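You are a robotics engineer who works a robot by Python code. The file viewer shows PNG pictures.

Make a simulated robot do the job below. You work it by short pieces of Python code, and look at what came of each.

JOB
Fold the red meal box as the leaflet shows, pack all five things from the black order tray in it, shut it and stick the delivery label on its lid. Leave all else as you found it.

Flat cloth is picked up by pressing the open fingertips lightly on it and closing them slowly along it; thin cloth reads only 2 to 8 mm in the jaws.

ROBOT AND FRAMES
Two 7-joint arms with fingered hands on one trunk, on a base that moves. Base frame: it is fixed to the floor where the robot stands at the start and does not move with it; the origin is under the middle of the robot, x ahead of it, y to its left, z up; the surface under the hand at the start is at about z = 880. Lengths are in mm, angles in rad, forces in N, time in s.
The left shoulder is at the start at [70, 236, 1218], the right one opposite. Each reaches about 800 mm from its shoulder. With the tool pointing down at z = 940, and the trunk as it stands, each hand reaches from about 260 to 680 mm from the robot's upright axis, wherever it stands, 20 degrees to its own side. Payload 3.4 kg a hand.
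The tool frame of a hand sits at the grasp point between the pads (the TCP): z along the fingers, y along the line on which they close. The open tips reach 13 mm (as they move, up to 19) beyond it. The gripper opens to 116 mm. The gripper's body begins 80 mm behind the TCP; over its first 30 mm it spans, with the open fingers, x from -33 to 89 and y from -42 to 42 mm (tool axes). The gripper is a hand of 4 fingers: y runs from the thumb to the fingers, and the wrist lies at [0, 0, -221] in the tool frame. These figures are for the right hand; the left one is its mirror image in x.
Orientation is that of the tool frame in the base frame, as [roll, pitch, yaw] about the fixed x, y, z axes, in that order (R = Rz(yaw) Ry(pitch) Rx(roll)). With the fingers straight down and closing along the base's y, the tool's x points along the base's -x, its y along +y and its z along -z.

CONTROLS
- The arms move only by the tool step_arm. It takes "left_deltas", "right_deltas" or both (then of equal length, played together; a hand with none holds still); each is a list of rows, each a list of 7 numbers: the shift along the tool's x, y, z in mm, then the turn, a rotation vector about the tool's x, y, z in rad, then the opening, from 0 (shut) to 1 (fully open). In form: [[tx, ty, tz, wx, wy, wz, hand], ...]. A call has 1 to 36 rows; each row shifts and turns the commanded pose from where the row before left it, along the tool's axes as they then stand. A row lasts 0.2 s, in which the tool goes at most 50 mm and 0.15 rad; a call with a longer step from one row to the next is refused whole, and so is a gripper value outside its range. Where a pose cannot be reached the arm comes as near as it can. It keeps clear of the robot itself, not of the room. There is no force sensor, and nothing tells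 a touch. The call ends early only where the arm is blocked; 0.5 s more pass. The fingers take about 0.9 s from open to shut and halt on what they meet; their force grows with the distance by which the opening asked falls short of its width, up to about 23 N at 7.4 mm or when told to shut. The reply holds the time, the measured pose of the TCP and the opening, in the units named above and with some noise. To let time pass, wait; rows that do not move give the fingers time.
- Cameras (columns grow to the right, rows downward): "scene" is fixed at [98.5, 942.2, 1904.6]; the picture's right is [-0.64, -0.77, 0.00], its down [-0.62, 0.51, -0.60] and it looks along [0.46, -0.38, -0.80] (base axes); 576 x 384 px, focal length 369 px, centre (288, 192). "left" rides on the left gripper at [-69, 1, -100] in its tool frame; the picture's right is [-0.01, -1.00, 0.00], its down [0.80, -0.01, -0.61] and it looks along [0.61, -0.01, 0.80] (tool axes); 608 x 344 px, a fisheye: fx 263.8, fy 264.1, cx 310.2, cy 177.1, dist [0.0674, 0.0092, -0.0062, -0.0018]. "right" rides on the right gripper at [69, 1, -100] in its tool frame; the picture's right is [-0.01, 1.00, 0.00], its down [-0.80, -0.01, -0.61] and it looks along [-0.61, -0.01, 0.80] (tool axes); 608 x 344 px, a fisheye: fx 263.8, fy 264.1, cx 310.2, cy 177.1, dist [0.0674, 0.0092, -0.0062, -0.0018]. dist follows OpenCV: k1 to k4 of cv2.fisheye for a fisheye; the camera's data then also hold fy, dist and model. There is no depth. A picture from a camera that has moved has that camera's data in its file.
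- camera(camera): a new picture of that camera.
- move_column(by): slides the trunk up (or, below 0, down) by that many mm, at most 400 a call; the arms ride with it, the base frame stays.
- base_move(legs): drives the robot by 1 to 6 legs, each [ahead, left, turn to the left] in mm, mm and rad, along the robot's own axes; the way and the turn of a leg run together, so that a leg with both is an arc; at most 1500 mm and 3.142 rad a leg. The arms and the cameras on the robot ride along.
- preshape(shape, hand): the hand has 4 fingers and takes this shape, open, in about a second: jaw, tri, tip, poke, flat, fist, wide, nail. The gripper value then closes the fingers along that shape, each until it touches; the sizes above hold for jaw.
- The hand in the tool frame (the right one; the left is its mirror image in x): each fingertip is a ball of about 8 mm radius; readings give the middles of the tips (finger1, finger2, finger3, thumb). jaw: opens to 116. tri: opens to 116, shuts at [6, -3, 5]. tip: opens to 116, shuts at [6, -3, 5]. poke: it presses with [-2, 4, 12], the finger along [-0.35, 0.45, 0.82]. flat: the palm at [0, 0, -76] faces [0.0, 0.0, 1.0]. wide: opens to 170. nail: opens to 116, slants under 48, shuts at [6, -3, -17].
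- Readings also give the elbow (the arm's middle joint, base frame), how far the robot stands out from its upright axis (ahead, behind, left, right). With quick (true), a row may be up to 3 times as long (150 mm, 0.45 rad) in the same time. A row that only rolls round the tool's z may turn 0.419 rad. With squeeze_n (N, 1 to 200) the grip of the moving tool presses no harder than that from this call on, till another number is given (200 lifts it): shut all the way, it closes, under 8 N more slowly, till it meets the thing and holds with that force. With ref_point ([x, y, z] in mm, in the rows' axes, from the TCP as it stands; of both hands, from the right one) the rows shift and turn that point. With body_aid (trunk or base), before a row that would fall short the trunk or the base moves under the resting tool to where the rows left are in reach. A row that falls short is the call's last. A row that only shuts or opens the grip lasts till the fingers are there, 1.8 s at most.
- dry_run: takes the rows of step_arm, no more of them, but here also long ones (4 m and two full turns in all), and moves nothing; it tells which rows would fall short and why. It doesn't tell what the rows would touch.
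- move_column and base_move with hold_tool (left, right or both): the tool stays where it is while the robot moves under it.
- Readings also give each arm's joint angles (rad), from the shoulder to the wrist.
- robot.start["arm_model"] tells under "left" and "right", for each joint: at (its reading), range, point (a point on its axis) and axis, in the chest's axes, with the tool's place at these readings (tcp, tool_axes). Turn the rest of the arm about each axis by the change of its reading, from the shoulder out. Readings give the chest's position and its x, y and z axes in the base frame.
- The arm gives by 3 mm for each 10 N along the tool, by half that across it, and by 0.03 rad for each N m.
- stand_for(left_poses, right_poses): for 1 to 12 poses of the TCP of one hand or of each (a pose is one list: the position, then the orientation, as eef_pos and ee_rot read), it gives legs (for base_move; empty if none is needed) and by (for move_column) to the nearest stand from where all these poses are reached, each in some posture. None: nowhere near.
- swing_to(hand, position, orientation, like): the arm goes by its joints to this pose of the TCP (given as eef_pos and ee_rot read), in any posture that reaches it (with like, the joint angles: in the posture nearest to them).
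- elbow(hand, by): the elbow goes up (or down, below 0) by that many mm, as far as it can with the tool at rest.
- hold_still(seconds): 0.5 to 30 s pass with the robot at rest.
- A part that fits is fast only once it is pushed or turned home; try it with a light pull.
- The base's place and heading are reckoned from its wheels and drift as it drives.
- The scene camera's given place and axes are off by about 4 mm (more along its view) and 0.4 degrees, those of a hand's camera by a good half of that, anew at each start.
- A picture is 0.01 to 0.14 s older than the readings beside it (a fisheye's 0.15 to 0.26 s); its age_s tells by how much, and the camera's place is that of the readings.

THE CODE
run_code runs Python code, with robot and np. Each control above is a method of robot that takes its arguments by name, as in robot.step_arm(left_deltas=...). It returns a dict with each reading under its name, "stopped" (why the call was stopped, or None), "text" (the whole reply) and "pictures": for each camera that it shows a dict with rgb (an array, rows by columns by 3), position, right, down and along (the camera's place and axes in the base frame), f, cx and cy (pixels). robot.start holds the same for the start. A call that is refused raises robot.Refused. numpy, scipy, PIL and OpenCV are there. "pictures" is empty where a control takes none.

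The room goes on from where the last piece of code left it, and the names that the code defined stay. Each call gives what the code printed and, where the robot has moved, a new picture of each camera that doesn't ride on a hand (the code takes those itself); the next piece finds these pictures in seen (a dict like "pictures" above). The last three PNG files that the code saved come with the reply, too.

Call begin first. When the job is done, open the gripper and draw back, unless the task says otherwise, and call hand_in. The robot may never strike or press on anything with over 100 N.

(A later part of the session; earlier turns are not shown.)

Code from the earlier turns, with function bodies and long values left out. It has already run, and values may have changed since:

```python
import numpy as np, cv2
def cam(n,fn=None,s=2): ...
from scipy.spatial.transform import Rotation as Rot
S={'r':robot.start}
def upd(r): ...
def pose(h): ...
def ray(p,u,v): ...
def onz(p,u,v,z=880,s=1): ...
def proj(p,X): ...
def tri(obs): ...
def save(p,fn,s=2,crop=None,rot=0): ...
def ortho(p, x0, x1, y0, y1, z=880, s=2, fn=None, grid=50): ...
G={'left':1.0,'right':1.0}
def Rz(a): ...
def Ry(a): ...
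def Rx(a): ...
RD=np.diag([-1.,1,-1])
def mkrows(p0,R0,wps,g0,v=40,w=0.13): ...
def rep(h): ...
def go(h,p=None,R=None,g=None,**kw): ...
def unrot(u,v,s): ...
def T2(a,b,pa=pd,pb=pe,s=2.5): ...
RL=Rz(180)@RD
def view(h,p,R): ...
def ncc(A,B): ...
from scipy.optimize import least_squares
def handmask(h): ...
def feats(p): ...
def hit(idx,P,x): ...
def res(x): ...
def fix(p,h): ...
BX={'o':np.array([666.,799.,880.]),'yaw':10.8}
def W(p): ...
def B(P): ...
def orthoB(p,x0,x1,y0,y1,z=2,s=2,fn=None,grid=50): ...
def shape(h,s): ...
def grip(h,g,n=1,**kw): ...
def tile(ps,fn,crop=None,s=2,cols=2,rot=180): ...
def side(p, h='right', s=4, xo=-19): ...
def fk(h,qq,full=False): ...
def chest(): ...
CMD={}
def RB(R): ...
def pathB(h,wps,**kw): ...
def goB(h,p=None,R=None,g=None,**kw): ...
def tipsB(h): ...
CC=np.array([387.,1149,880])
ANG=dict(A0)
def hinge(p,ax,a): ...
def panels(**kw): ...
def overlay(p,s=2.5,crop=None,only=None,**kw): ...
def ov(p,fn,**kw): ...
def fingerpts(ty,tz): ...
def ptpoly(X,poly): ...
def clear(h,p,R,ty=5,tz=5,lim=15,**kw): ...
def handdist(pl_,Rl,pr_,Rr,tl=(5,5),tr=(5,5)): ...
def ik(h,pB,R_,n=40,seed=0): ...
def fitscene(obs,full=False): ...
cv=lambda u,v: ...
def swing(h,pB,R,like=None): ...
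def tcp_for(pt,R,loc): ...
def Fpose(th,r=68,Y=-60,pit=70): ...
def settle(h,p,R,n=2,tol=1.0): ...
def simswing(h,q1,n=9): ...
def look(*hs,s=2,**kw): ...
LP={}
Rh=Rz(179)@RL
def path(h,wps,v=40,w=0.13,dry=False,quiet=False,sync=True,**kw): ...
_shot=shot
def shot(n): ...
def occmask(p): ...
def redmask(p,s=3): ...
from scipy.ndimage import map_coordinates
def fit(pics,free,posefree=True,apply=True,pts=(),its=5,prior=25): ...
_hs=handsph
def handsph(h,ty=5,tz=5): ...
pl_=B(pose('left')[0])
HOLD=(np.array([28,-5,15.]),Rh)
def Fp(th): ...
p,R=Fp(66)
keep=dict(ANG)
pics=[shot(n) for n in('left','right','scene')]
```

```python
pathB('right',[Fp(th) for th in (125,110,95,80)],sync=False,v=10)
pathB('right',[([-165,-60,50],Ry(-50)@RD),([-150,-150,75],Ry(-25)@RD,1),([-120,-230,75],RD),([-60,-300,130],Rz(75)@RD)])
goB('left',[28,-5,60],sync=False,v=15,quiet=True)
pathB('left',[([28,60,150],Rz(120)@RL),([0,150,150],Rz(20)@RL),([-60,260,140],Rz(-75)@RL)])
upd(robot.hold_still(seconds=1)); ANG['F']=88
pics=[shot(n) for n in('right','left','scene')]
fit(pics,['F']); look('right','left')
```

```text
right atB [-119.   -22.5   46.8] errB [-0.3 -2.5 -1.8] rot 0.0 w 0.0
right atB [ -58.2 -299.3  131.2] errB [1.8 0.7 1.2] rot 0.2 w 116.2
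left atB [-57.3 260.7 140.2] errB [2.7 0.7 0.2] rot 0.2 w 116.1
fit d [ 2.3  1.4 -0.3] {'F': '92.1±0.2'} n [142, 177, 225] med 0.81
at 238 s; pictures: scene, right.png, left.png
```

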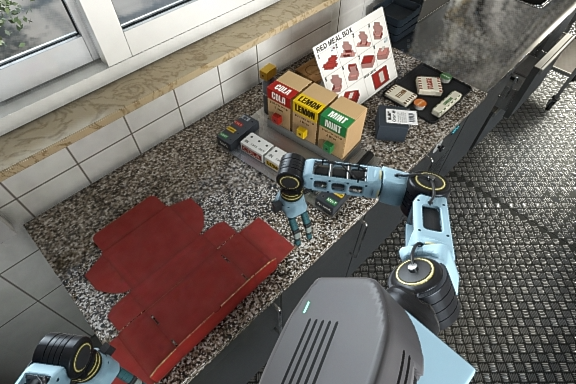

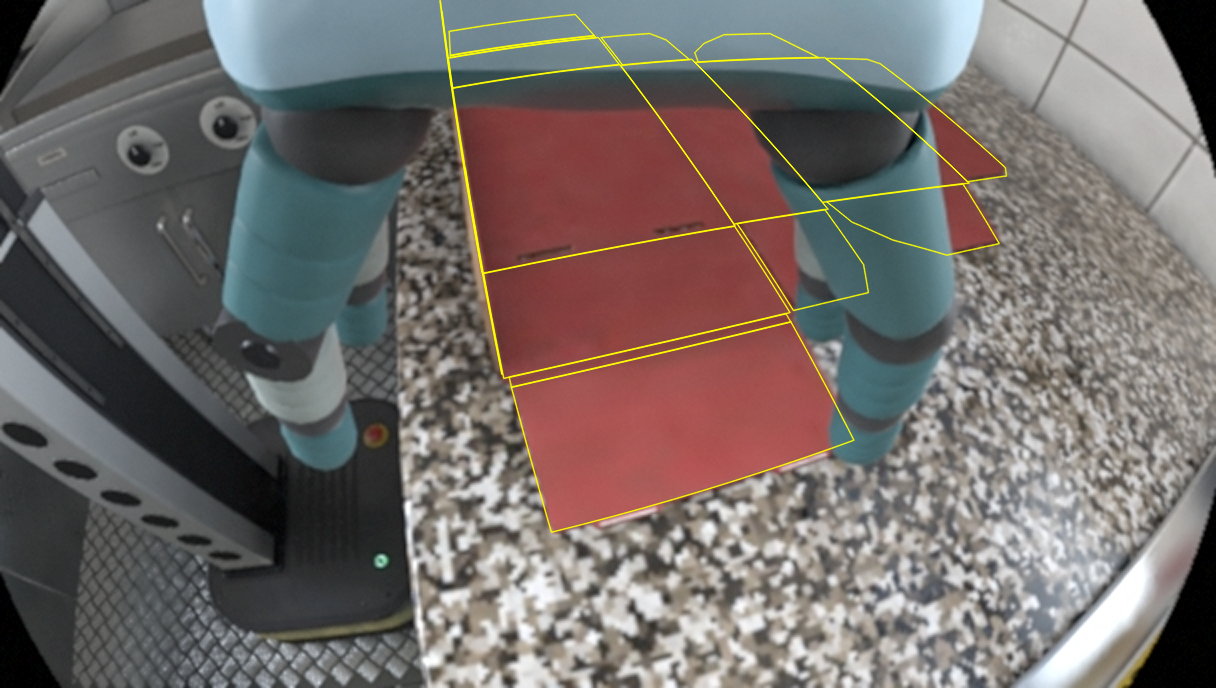

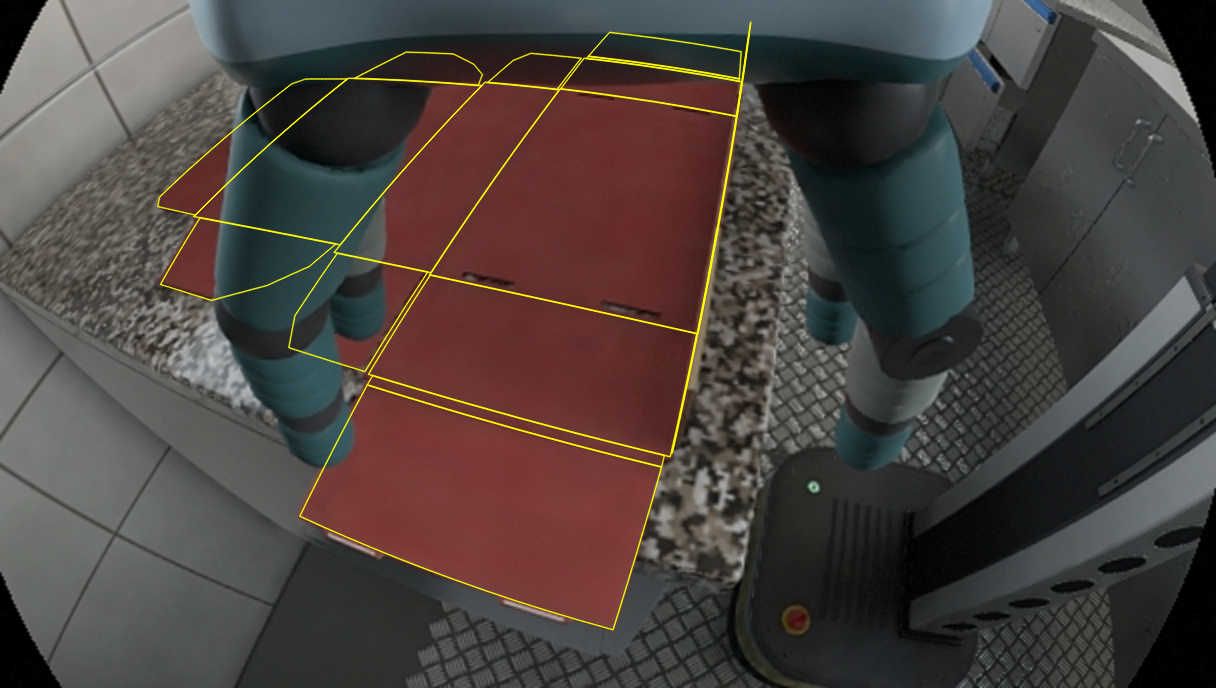

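```python
ANG['F']=91
def Cn(P): return (np.asarray(P,float)-CC)@Rz(4.8)   # counter frame
def drag(h,pB,R,u,v,yaw,zc=12,up=110):
    goB(h,[pB[0],pB[1],28],R,quiet=True); settle(h,[pB[0],pB[1],28],R); goB(h,[pB[0],pB[1],zc],sync=False,v=8)
    o0,y0=BX['o'].copy(),BX['yaw'];o1=CC+Rz(4.8)@np.array([u,v,0.]);wp=[];n=max(1,int(abs(yaw+4.8-y0)/12))
    for f in np.linspace(0,1,n+1)[1:]:
        BX['o']=o0+(o1-o0)*f;BX['yaw']=y0+(yaw+4.8-y0)*f;wp.append((W([pB[0],pB[1],zc]),RB(R)))
    path(h,wp,sync=False,v=12,w=.05)
    if up: goB(h,[pB[0],pB[1],up],sync=False,v=20,quiet=True)
print(Cn(BX['o']),BX['yaw'])
goB('left',[-120,330,220],Rz(-40)@RL,quiet=True)
pathB('right',[([0,-150,150],Rz(20)@RD),([10,0,130],RD)],quiet=True)
drag('right',[10,0],RD,145,-192,20)
goB('right',[-40,-200,200],Rz(20)@RD)
r=upd(robot.base_move(legs=[[45,110,0]])); print(r['stopped'],Cn([*r['robot x, y, heading'][:2],880]))
r=upd(robot.move_column(by=-120,hold_tool='both')); print(r['stopped'],Cn(chest()[0]))
goB('left',[150,250,200],Rz(-60)@Ry(10)@RL)
upd(robot.hold_still(seconds=.5))
pics=[shot(n) for n in('right','left')]; fit(pics,['F'],its=6); look('right','left','scene')
```

```text
[ 139.1 -256.5    0. ] 6.288217633731977
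right atB [ 8.9 -0.1 13.6] errB [-1.1 -0.1  1.6] rot 0.5 w 116.2
right atB [11.2 -1.1 13.5] errB [ 1.2 -1.1  1.5] rot 0.8 w 115.7
right atB [ -37.5 -198.9  198.8] errB [ 2.5  1.1 -1.2] rot 0.3 w 115.7
None [-323.8 -132.2    0. ]
None [-321.5 -130.6  319.3]
left atB [149.3 249.6 199.5] errB [-0.7 -0.4 -0.5] rot 0.4 w 116.1
fit d [ 1.9 -5.9 -5.8] {'F': '87.3±0.3'} n [174, 207] med 1.08
at 261 s; pictures: scene, right.png, left.png, s.png
```

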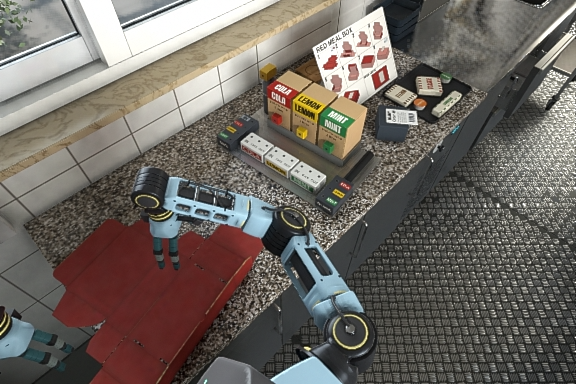

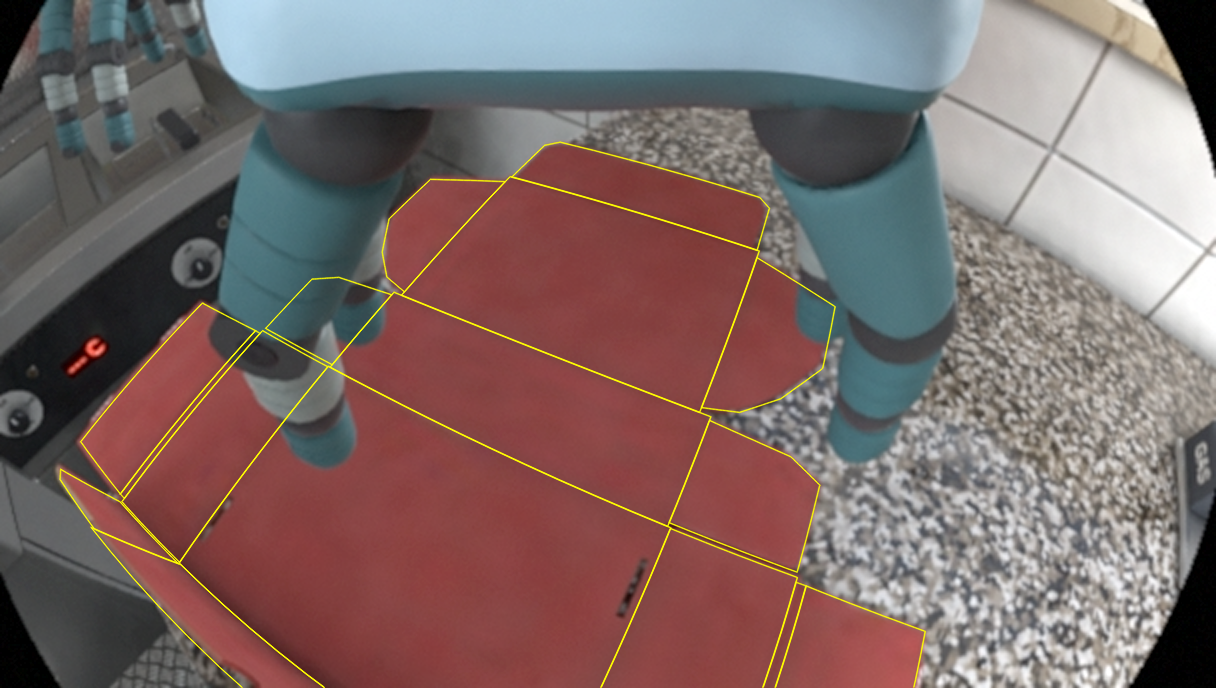

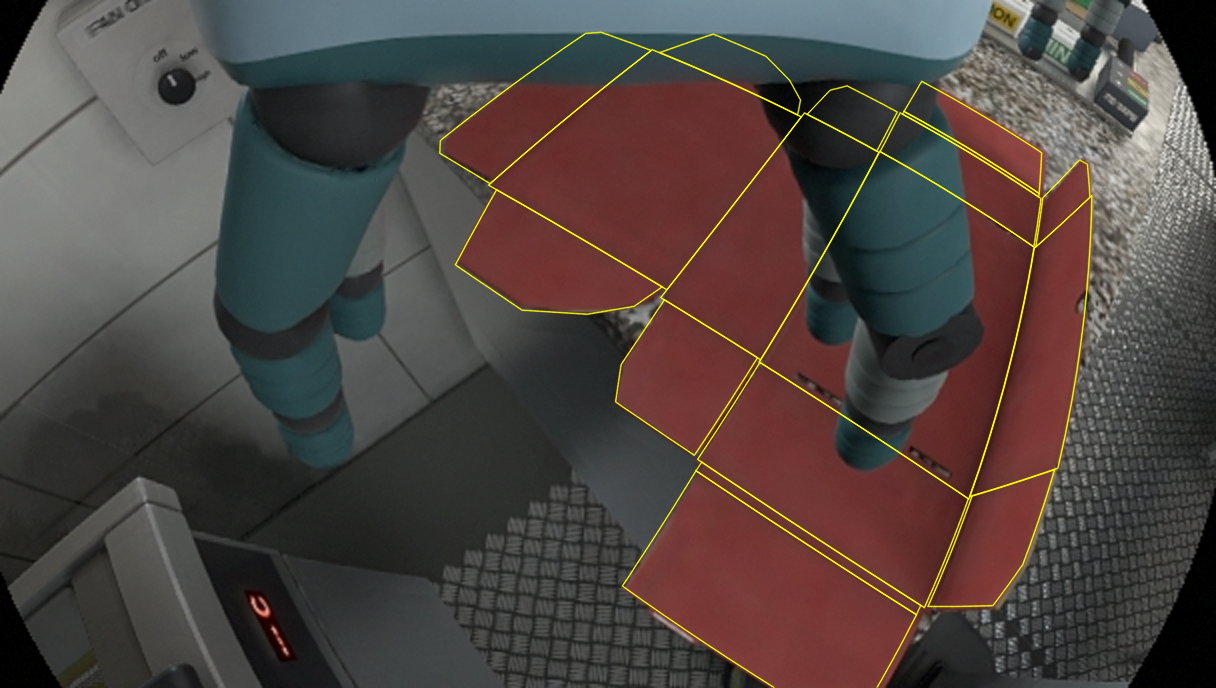

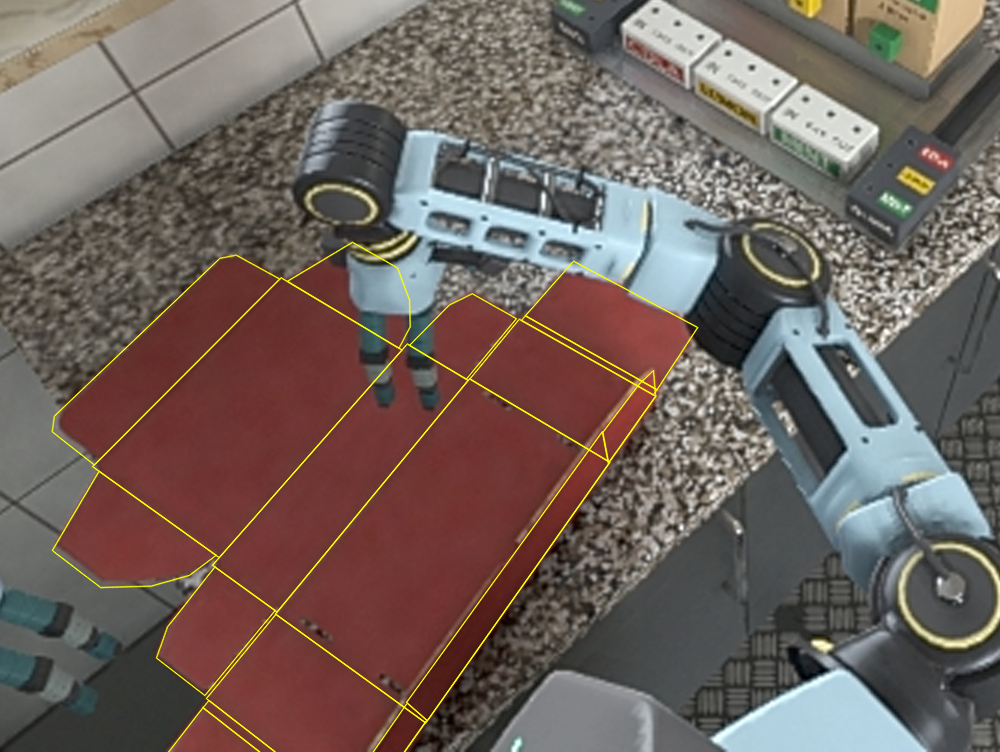

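```python
ANG['F']=90
print(Cn(BX['o']),BX['yaw'])
ortho(LP['left'],350,950,950,1400,880,2,'a.png')
def fork(th,dl,yaw=25,X=268,Y=174,off=0):
    panels(Bk=th,lid=dl);T=panels.T['lid'];c,s=np.cos(np.radians(yaw)),np.sin(np.radians(yaw))
    R0=np.array([[-c,-s,0],[0,0,-1],[s,-c,0]]).T
    return (T@np.array([X,Y,.8+off,1]))[:3],T[:3,:3]@R0
for th,dl in((0,0),(40,20),(75,24),(133,24)):
    p,R=fork(th,dl);print(th,p,'wristC',Cn(W(p-221*R[:,2])),clear('left',p,R,14,5,Bk=th,lid=dl,lim=25));o=ik('left',p,R,n=8);print([Cn(W(x[2])) for x in o[:4]])
rep('left')
```

```text
[ 148.8 -196.9    0. ] 19.048477096969275
0 [268.  174.    0.8] wristC [225.9 208.8   0.8] DL 5t, counter 14t
[]
40 [198.7 174.  140. ] wristC [203.9 203.2  59.1] DL 5t
  margin 0.58 [1.21, 0.7, -1.86, 1.0, -2.28, -1.21, -0.35] elbowB [-74.9 489.2 227.7]
  margin 0.54 [0.53, 0.14, 0.13, 1.0, 2.03, -1.31, 0.43] elbowB [-150.1  392.7   97.1]
  margin 0.27 [0.52, 0.18, 0.06, 1.0, -1.04, 1.28, -2.73] elbowB [-149.3  401.9   98. ]
  margin 0.24 [0.66, -0.16, 0.7, 1.0, 1.43, -1.6, 0.47] elbowB [-143.5  322.4  113.7]
[array([-44.2, 258.8, 227.7]), array([-93.4, 146.8,  97.1]), array([-94.9, 155.8,  98. ]), array([-69.7,  80.3, 113.7])]
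75 [ 91.5 174.  178.3] wristC [159.5 192.   86.1] DL 5t
  margin 0.74 [0.99, 0.91, -1.47, 1.38, 0.43, 1.2, 2.26] elbowB [-111.5  544.7  215.1]
  margin 0.58 [0.32, 0.21, 0.04, 1.38, 2.18, -1.42, -0.09] elbowB [-194.9  421.3   71.3]
  margin 0.41 [1.28, 0.89, -1.89, 1.38, -2.45, -1.28, -1.03] elbowB [-91.6 536.6 252.2]
[array([-93.4, 303.6, 215.1]), array([-143.8,  163.4,   71.3]), array([-72.1, 300.7, 252.2])]
133 [-61.4 174.   99.1] wristC [ 80.5 171.9  62.6] FL -2f, DL 5t
  margin 0.82 [0.57, 1.02, -1.13, 1.7, -0.19, 1.17, 1.46] elbowB [-165.   579.8  184.8]
  margin 0.51 [0.03, 0.48, -0.19, 1.7, 2.21, -1.5, -1.16] elbowB [-252.4  501.6   72.6]
  margin 0.06 [1.36, 1.0, -2.13, 1.7, -2.8, -1.2, -2.09] elbowB [-105.5  560.9  265.9]
[array([-153.8,  324.4,  184.8]), array([-219.3,  227.1,   72.6]), array([-91.5, 320.7, 265.9])]
left [ 578.7 1258.9 1079.3] x [0.81, -0.56, -0.17] y [-0.57, -0.82, -0.0] z [-0.14, 0.1, -0.98] w 116.1 q [1.95, 0.6, -1.83, 1.31, 1.88, -1.78, -1.59]
at 261 s; pictures: a.png
```

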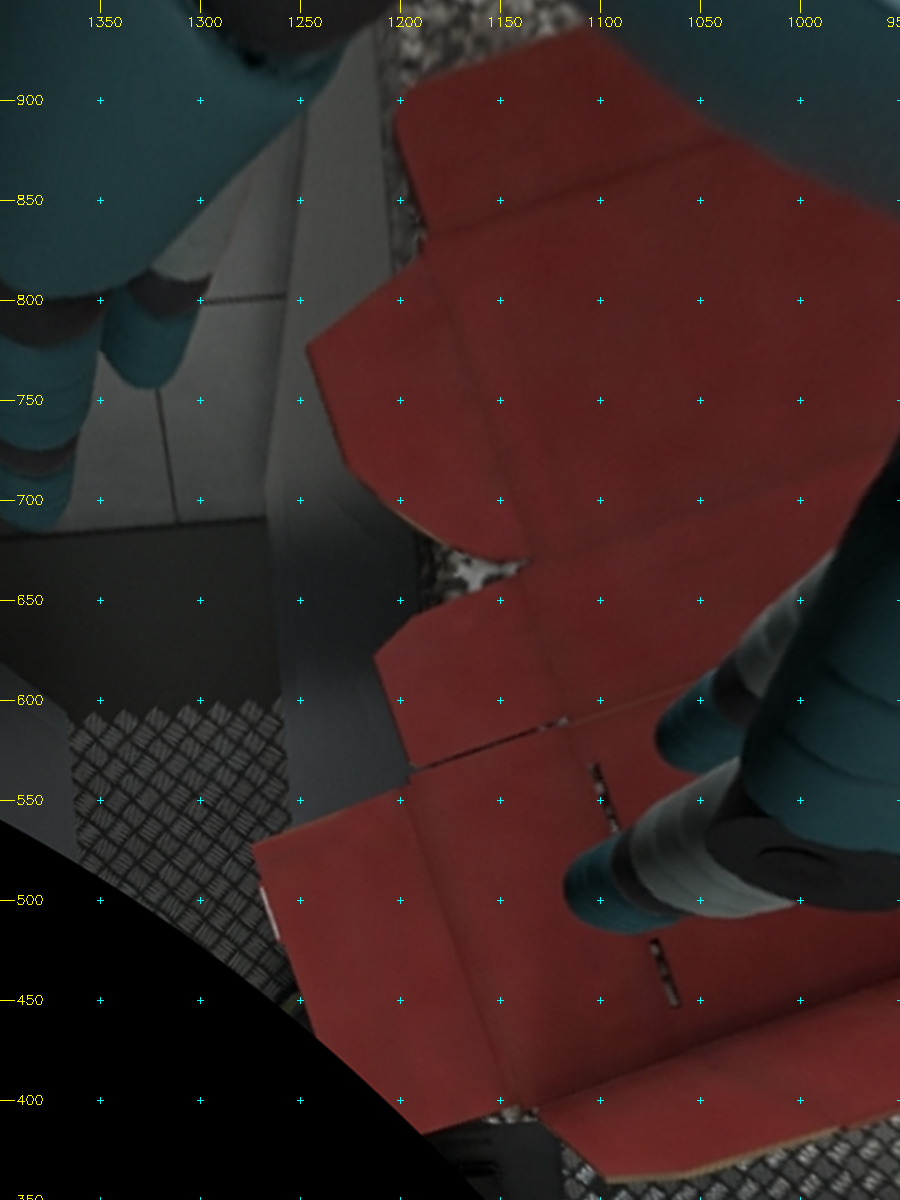

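```python
CC=np.array([387.,1167,880])
goB('left',[0,380,220],Rz(-60)@RL,quiet=True)
pathB('right',[([10,0,130],RD)],quiet=True)
drag('right',[10,0],RD,152,-198,28,zc=11)
goB('right',[-40,-170,200],Rz(10)@RD,quiet=True)
goB('left',[130,260,200],Rz(-70)@Ry(15)@RL,quiet=True)
upd(robot.hold_still(seconds=.5))
pics=[shot(n) for n in('right','left')]; fit(pics,['F'],its=6); look('right','left')
print(Cn(BX['o']),BX['yaw'])
ortho(LP['left'],300,950,950,1400,880,2,'a.png')
```

```text
right atB [ 9.9  0.6 14.9] errB [-0.1  0.6  3.9] rot 0.4 w 115.7
right atB [ 9.8 -0.8 13.8] errB [-0.2 -0.8  2.8] rot 0.2 w 116.0
fit d [-10.3  -8.3 -12.9] {'F': '89.0±0.2'} n [190, 154] med 0.80
[ 146.8 -210.2    0. ] 19.888305639311014
at 275 s; pictures: scene, right.png, left.png, a.png
```

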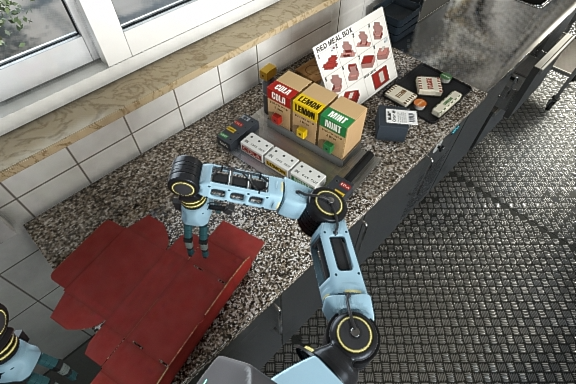

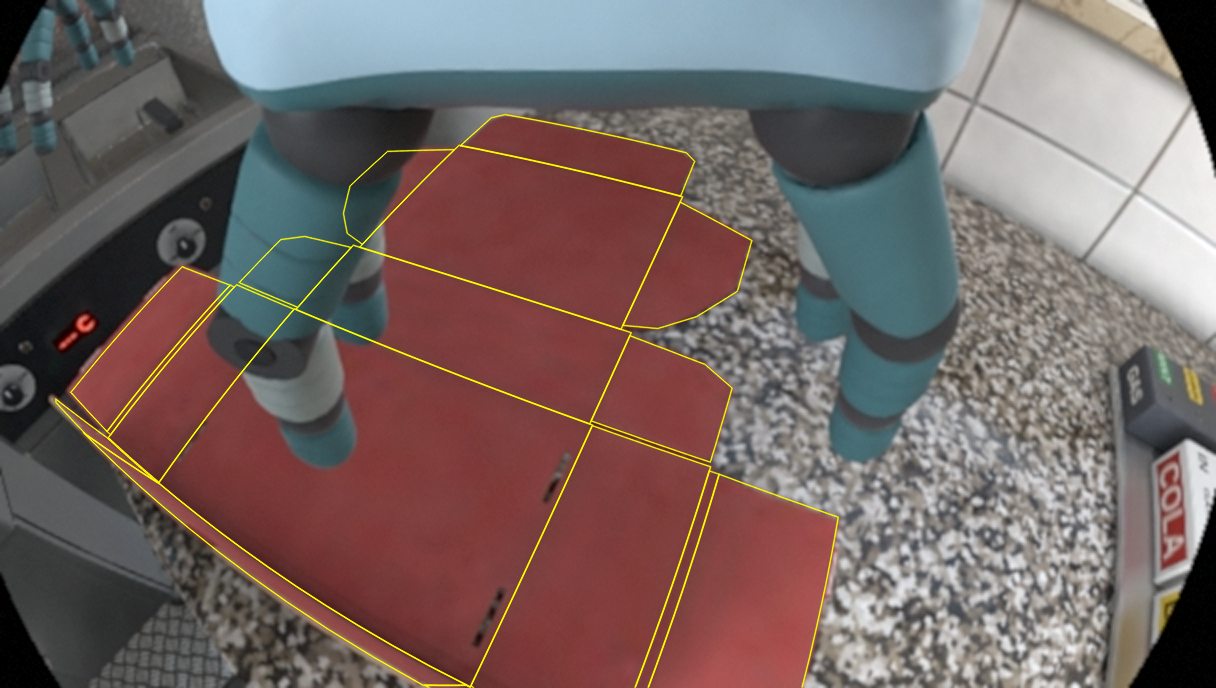

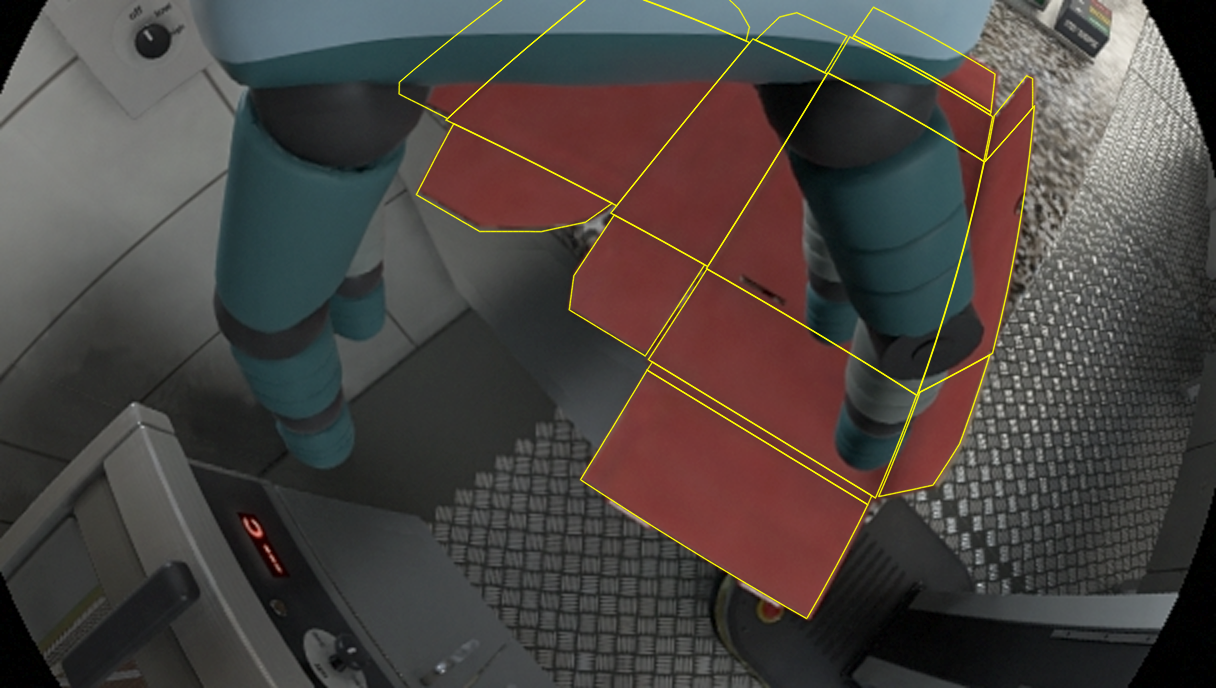

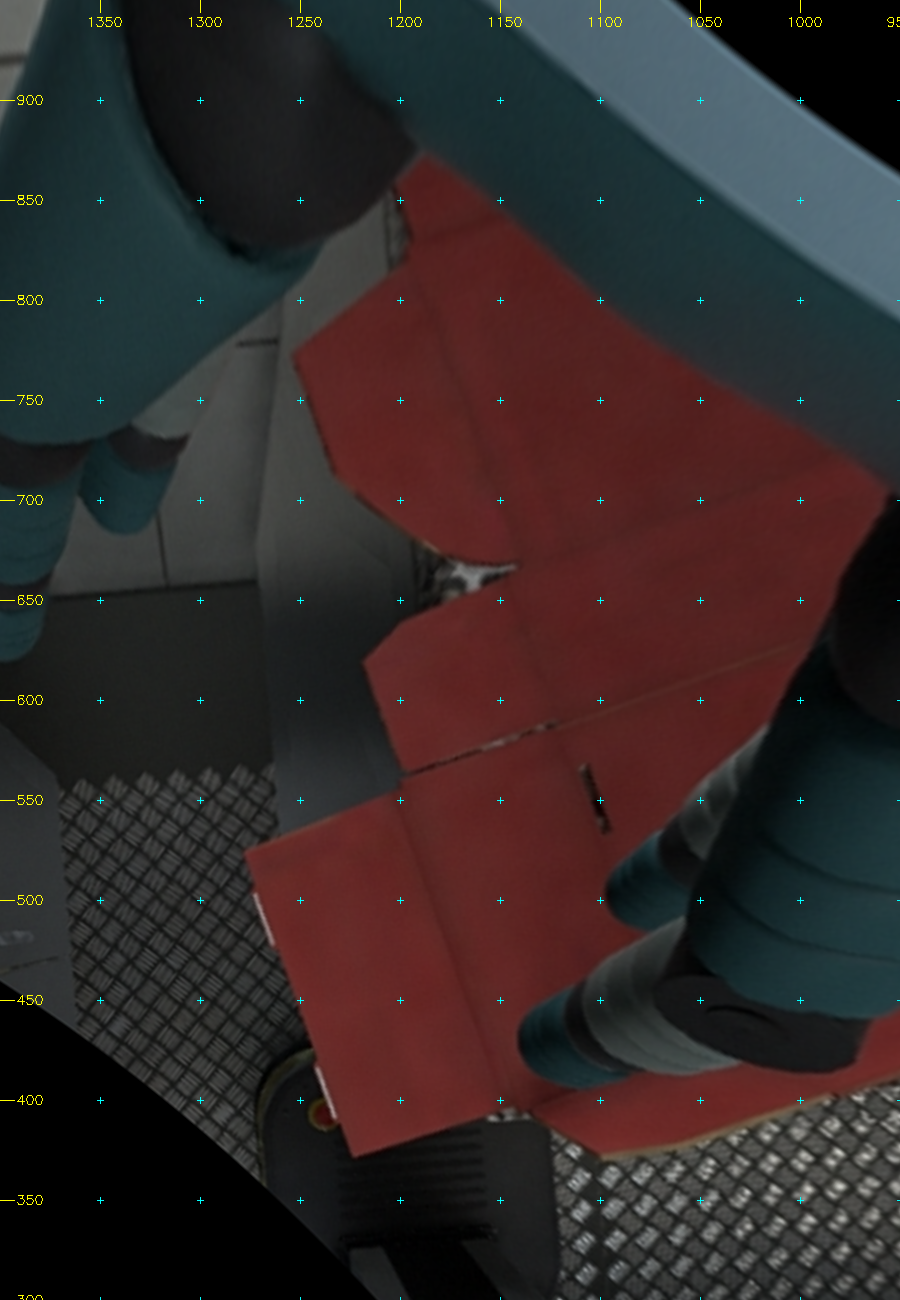

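```python
def drag2(h,pB,R,legs,zc=11.5,up=110):
    goB(h,[pB[0],pB[1],28],R,quiet=True); settle(h,[pB[0],pB[1],28],R); goB(h,[pB[0],pB[1],zc],sync=False,v=8);wp=[]
    for u,v,yaw in legs:
        o0,y0=BX['o'].copy(),BX['yaw'];o1=CC+Rz(4.8)@np.array([u,v,0.]);n=max(1,int(abs(yaw+4.8-y0)/12))
        for f in np.linspace(0,1,n+1)[1:]:
            BX['o']=o0+(o1-o0)*f;BX['yaw']=y0+(yaw+4.8-y0)*f;wp.append((W([pB[0],pB[1],zc]),RB(R)))
    path(h,wp,sync=False,v=12,w=.05)
    if up: goB(h,[pB[0],pB[1],up],sync=False,v=20,quiet=True)
goB('left',[0,380,220],Rz(-60)@RL,quiet=True)
pathB('right',[([10,0,130],RD)],quiet=True)
drag2('right',[10,0],RD,[(215,-235,21),(152,-198,27)])
goB('right',[-40,-170,200],Rz(10)@RD,quiet=True)
goB('left',[130,260,200],Rz(-70)@Ry(15)@RL,quiet=True)
upd(robot.hold_still(seconds=.5))
pics=[shot(n) for n in('right','left')]; fit(pics,['F'],its=6); look('left')
print(Cn(BX['o']),BX['yaw'])
for th,dl in((0,0),(40,20),(75,24),(133,24)):
    p,R=fork(th,dl);print(th,p,'wristC',Cn(W(p-221*R[:,2])),clear('left',p,R,14,5,Bk=th,lid=dl,lim=25));o=ik('left',p,R,n=8);print([Cn(W(x[2])) for x in o[:4]])
```

```text
right atB [ 9.8  0.1 13.9] errB [-0.2  0.1  2.4] rot 0.3 w 114.5
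right atB [10.1 -1.1 14.5] errB [ 0.1 -1.1  3. ] rot 0.2 w 116.0
fit d [-3.2 -1.7 -2.1] {'F': '88.9±0.3'} n [287, 155] med 1.25
[ 150.  -200.9    0. ] 29.711090912931695
0 [268.  174.    0.8] wristC [150.7 212.1   0.8] DL 5t
  margin 0.77 [0.35, 0.37, -0.16, 1.02, -0.94, 0.79, -1.87] elbowB [-101.4  468.9   90.2]
  margin 0.71 [1.03, 0.77, -1.81, 1.02, -2.15, -0.81, 0.39] elbowB [ -9.8 508.4 203.6]
  margin 0.49 [0.38, 0.09, 0.32, 1.02, 1.64, -1.03, 1.38] elbowB [-118.3  409.1   78.4]
[array([-139.5,  181.6,   90.2]), array([-73.1, 256. , 203.6]), array([-129.7,  120.2,   78.4])]
40 [198.7 174.  140. ] wristC [130.1 202.5  59.1] DL 5t
  margin 0.64 [1.07, 0.98, -1.71, 1.39, -2.22, -1.04, -0.61] elbowB [-18.6 558.  233.2]
  margin 0.55 [0.23, 0.15, 0.2, 1.39, 2.04, -1.13, 0.47] elbowB [-146.8  435.5   64.5]
  margin 0.44 [0.99, 0.98, -1.59, 1.39, 0.85, 1.01, 2.56] elbowB [-24.1 561.2 224. ]
  margin 0.33 [0.23, 0.16, 0.19, 1.39, -1.08, 1.13, -2.67] elbowB [-146.3  438.2   64.8]
[array([-101.9,  297.4,  233.2]), array([-166.7,  132.2,   64.5]), array([-108.3,  297.9,  224. ]), array([-167.3,  134.9,   64.8])]
75 [ 91.5 174.  178.3] wristC [ 88.6 183.2  86.1] DL 5t
  margin 0.83 [0.76, 1.11, -1.3, 1.69, 0.52, 1.03, 2.04] elbowB [-52.1 598.  220.4]
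  margin 0.59 [0.05, 0.19, 0.14, 1.69, 2.15, -1.27, -0.09] elbowB [-183.6  464.6   55.2]
  margin 0.45 [1.12, 1.12, -1.76, 1.69, -2.41, -1.11, -1.24] elbowB [-31.5 589.2 253.3]
[array([-149.1,  319.5,  220.4]), array([-212.3,  143.1,   55.2]), array([-126.8,  320.1,  253.3])]
133 [-61.4 174.   99.1] wristC [ 14.6 148.9  62.6] FL -1f, DL 5t
  margin 0.59 [0.32, 1.13, -1.0, 1.92, -0.11, 0.94, 1.29] elbowB [-93.5 622.4 195.4]
  margin 0.59 [-0.24, 0.42, -0.06, 1.92, 2.12, -1.35, -1.18] elbowB [-229.   543.7   70.5]
  margin 0.09 [1.18, 1.16, -2.0, 1.92, -2.77, -0.98, -2.24] elbowB [-37.5 599.3 259.1]
[array([-197. ,  324.2,  195.4]), array([-286.7,  195.8,   70.5]), array([-136.5,  326.8,  259.1])]
at 290 s; pictures: scene, left.png
```

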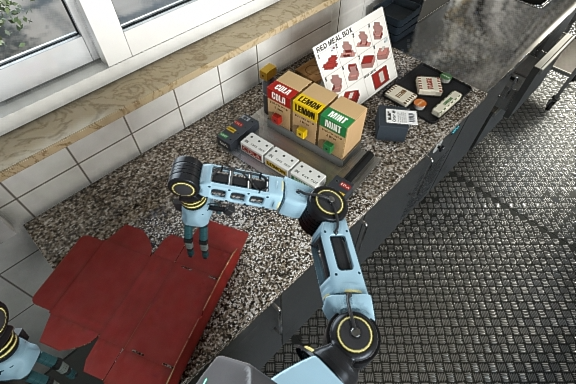

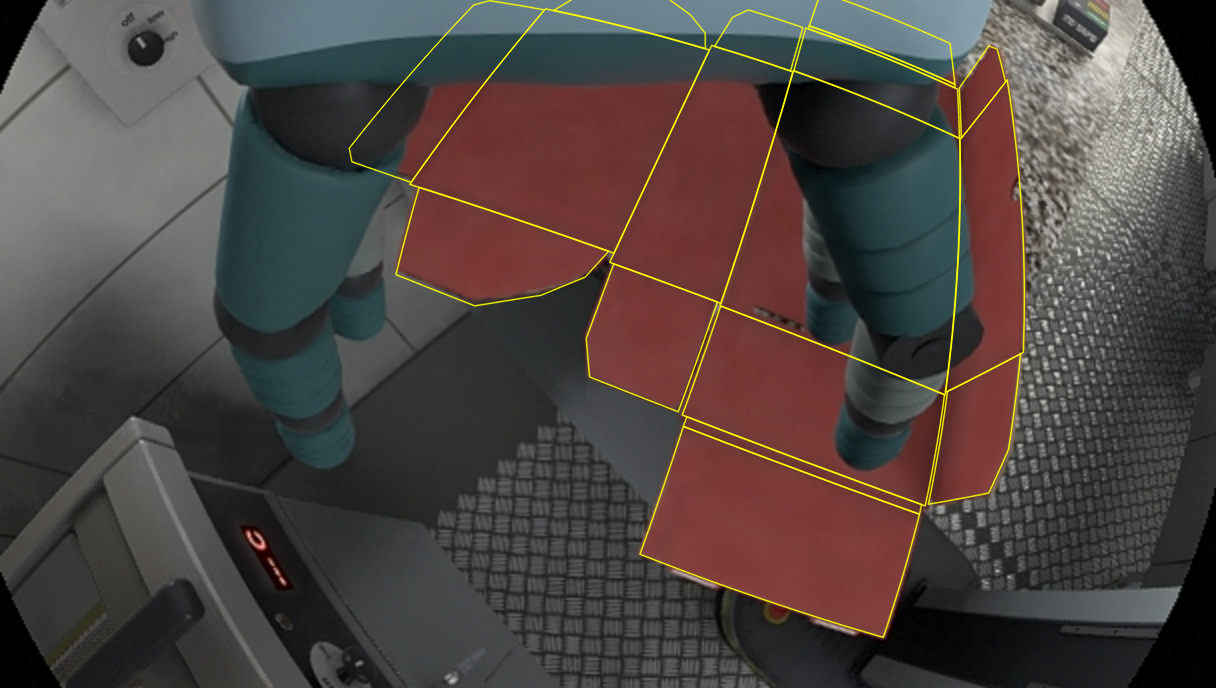

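```python
ANG['F']=89
def fk32(th,dl,**k): return fork(th,dl,yaw=32,X=266,Y=174,**k)
for th,dl in((0,0),(75,24),(120,24),(133,24)):
    p,R=fk32(th,dl);print(th,p,'wristC',Cn(W(p-221*R[:,2])),clear('left',p,R,14,5,Bk=th,lid=dl,lim=30))
p,R=fk32(0,0); pre=p-62*R[:,2]; print(clear('left',pre,R,25,5,lim=40), Cn(W(pre-221*R[:,2])))
o=ik('left',pre+[0,0,170],R,n=14); rep('left')
for x in o[:3]: print(np.round(x[1],2).tolist()); simswing('left',x[1],6)
```

```text
0 [266.  174.    0.8] wristC [132.8 189.6   0.8] BL 26c, DL 5t
75 [ 91.8 174.  176.3] wristC [ 97.6 173.3  60.7] BL 25c, DL 5t
120 [-33.8 174.  128.7] wristC [ 53.  152.5  59.9] BL 25c, DL 5t
133 [-59.5 174.   98.4] wristC [ 41.5 147.2  52.6] FL 2f, BL 25c, L2 26b, DL 5t
L2 28c, DL 26t [ 80.8 223.4   0.8]
  margin 0.66 [0.08, 0.95, -0.19, 1.86, -0.99, 0.25, -1.19] elbowB [-116.   611.9  159.6]
  margin 0.66 [0.97, 1.34, -1.36, 1.86, -1.92, -0.33, 0.11] elbowB [-67.  634.8 275.5]
  margin 0.66 [0.08, 0.38, 0.19, 1.86, 1.47, -0.75, 2.21] elbowB [-157.1  507.5   72.1]
  margin 0.66 [0.06, 0.82, -0.09, 1.86, -1.25, 0.35, -1.02] elbowB [-126.9  595.3  135.2]
left [ 529.4 1270.  1077.7] x [0.76, -0.6, -0.26] y [-0.62, -0.78, 0.0] z [-0.2, 0.16, -0.97] w 116.1 q [1.97, 0.72, -1.84, 1.53, 1.87, -1.85, -1.54]
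[0.08, 0.95, -0.19, 1.86, -0.99, 0.25, -1.19]
   tcp [120.8 265.  199.6] wrist [142.1 211.6 413.4] elb [ 10.9 486.5 400.9]
   tcp [211.4 184.  143.6] wrist [138.  211.  350.7] elb [ 21.9 491.9 327.3]
   tcp [286.1 141.6 161.3] wrist [137.9 235.9 296.1] elb [  9.7 510.  258.7]
   tcp [317.  156.8 210.5] wrist [138.1 282.4 245.5] elb [-21.7 538.7 204. ]
   tcp [289.9 192.2 229.6] wrist [131.9 344.7 201.5] elb [-66.3 574.2 169.8]
   tcp [233.1 226.6 170.8] wrist [115.9 414.4 170.9] elb [-116.   611.9  159.6]
[0.97, 1.34, -1.36, 1.86, -1.92, -0.33, 0.11]
   tcp [120.8 265.  199.6] wrist [142.1 211.6 413.4] elb [ 10.9 486.5 400.9]
   tcp [269.2 290.7 167.2] wrist [155.4 244.8 351.5] elb [ 13.4 514.5 356.1]
   tcp [363.5 307.1 214.1] wrist [158.4 283.5 293.9] elb [  4.  545.2 318.3]
   tcp [367.3 286.  274. ] wrist [151.7 326.1 243.2] elb [-14.9 576.8 291.1]
   tcp [303.2 239.4 266.1] wrist [136.8 370.5 201.6] elb [-39.8 607.4 276.5]
   tcp [233.1 226.6 170.8] wrist [115.8 414.3 170.9] elb [-67.  634.8 275.5]
[0.08, 0.38, 0.19, 1.86, 1.47, -0.75, 2.21]
   tcp [120.8 265.  199.6] wrist [142.1 211.6 413.4] elb [ 10.9 486.5 400.9]
   tcp [ 69.8 143.9 159.8] wrist [109.6 171.6 375.8] elb [ 26.9 461.4 329.7]
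   tcp [ 30.   56.4 173.2] wrist [ 99.  173.6 347.9] elb [ 18.8 451.  250.3]
   tcp [ 52.2  26.3 212.9] wrist [113.1 216.  309.5] elb [-15.6 456.4 173.2]
   tcp [140.3  78.  222.3] wrist [129.9 297.8 247. ] elb [-75.7 476.4 109.9]
   tcp [233.1 226.6 170.8] wrist [115.9 414.4 170.8] elb [-157.1  507.5   72.1]
at 290 s; pictures: none, as the robot has not moved
```

```python
HR=np.array([-12,40,15.])
for th,dl in((0,0),(70,24),(80,24)): print(clear('right',HR,RD,66,5,Bk=th,lid=dl,lim=40),handdist(*fk32(th,dl),HR,RD,(14,5),(66,5)))
goB('right',[-12,40,140],RD,quiet=True); goB('right',[-12,40,28],RD,quiet=True); settle('right',[-12,40,28],RD); goB('right',[-12,40,11.5],sync=False,v=8)
grip('left',.35)
swing('left',pre+[0,0,170],R,o[1][1]); print(Cn(S['r']['left_elbow']))
goB('left',pre+[0,0,70],R); print(Cn(S['r']['left_elbow'])); look('left')
```

```text
floor 0t, F 21c, L 20t, counter 2t 188.92992132165048
floor 0t, F 21c, L 20t, counter 2t 101.96676168162787
floor 0t, F 21c, lid 21b, T 21b, L 20t, counter 2t 91.3349904553656
right atB [-14.3  41.8  14.6] errB [-2.3  1.8  3.1] rot 0.4 w 115.4
left w 39.6 [[-19.1, 27.5, 5.4], [18.9, 28.9, 4.9], [18.3, -28.8, 4.5], [-18.5, -27.8, 5.1]]
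None
left [ 644.  1290.8 1050.4] x [-0.47, -0.88, 0.0] y [-0.0, 0.0, -1.0] z [0.88, -0.47, -0.0] w 39.6 q [1.02, 1.35, -1.41, 1.87, -1.88, -0.32, 0.07]
[-177.4  350.5  276. ]
left atB [232.  229.   72.2] errB [-1.1  2.4  1.4] rot 0.2 w 39.6
[-157.2  326.9  232.5]
at 304 s; pictures: scene, left.png
```

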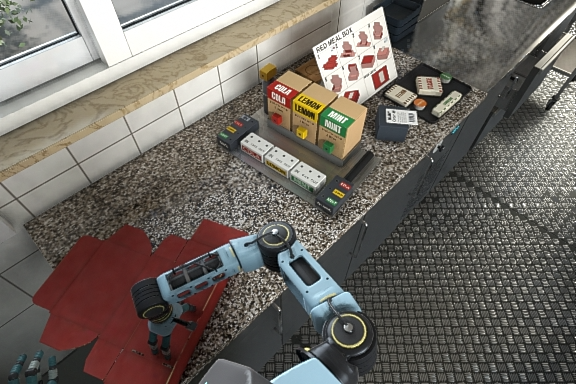

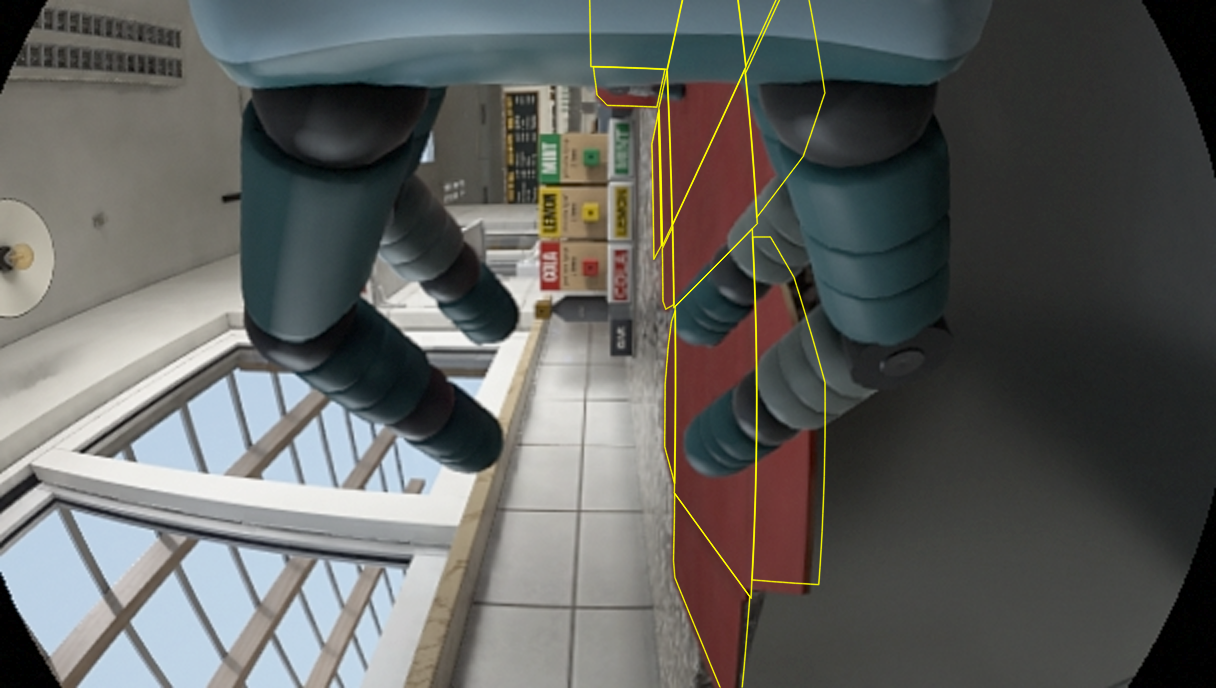

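```python
goB('left',pre+[0,0,2],R,v=20); print(Cn(S['r']['left_elbow'])); ov(shot('left'),'a.png',s=1.6)
settle('left',pre+[0,0,2],R)
goB('left',p+[0,0,2],R,sync=False,v=15); grip('left',.085); look('left',s=1.6); rep('left')
```

```text
left atB [235.3 225.3   2.4] errB [ 2.2 -1.3 -0.4] rot 0.2 w 39.6
[-137.7  306.1  195.8]
left atB [266.6 173.    3.6] errB [ 0.6 -1.   0.8] rot 0.3 w 39.6
left w 11.3 [[-19.1, 5.9, 2.6], [19.0, 7.5, 1.6], [19.1, -7.5, 2.0], [-17.8, -10.0, 2.8]]
left [ 698.8 1262.   883.6] x [-0.47, -0.88, 0.0] y [0.0, -0.0, -1.0] z [0.88, -0.47, 0.0] w 11.3 q [0.84, 0.84, -1.49, 1.2, -2.12, -0.61, 0.19]
at 311 s; pictures: scene, a.png, left.png
```

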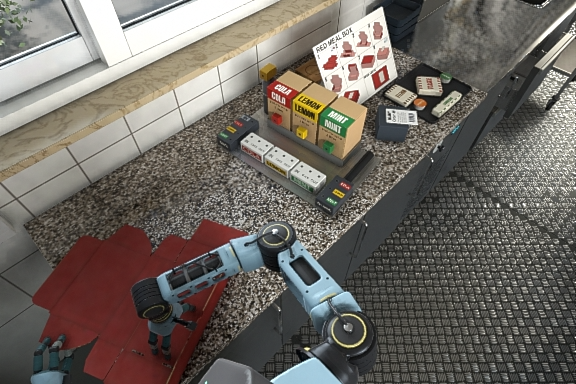

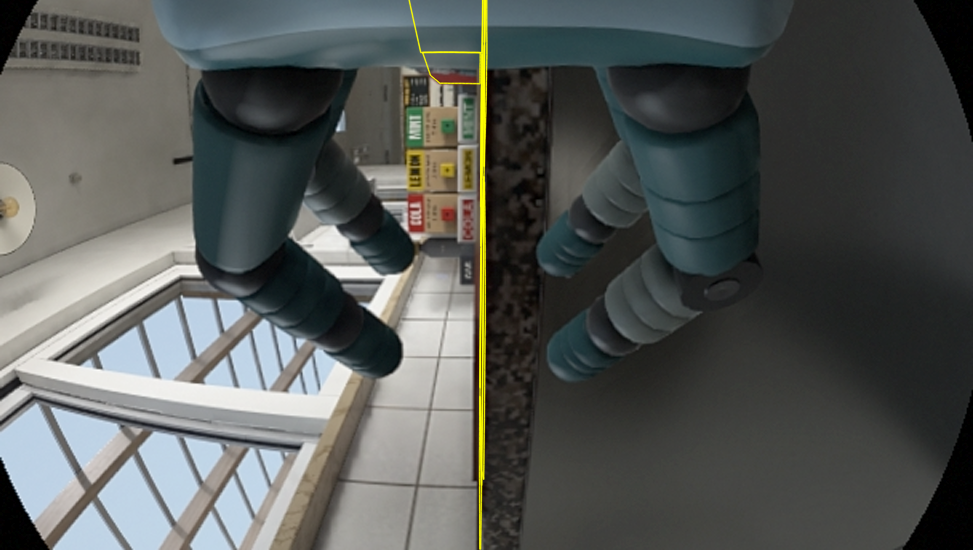

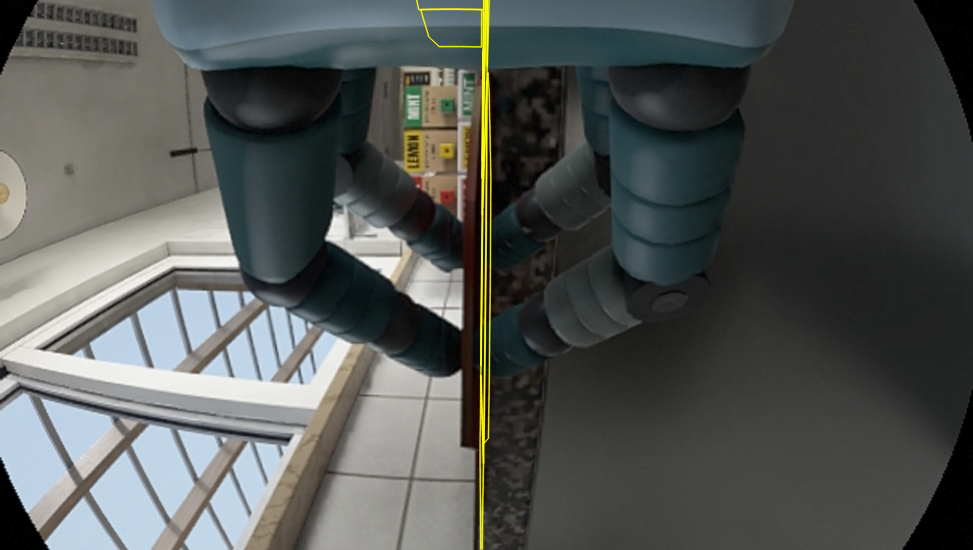

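```python
grip('left',.12,3)
def dlf(th): return float(np.interp(th,[0,35,140],[0,20,24]))
pathB('left',[fk32(th,dlf(th)) for th in (5,10,15,20,25,30)],sync=False,v=10)
print(S['r']['left_fingertips'])
look('left','right','scene',Bk=30,lid=dlf(30),s=1.6)
```

```text
left w 13.0 [[-19.0, 7.9, 1.6], [19.0, 8.8, 2.9], [18.7, -9.9, 1.6], [-17.9, -11.6, 3.2]]
left atB [225.  175.  113.4] errB [ 1.4  1.  -0.2] rot 0.3 w 12.3
[[-18.7, 6.7, 1.9], [19.5, 7.9, 1.8], [18.7, -9.9, 1.6], [-17.9, -11.6, 3.2]]
at 316 s; pictures: scene, left.png, right.png, s.png
```

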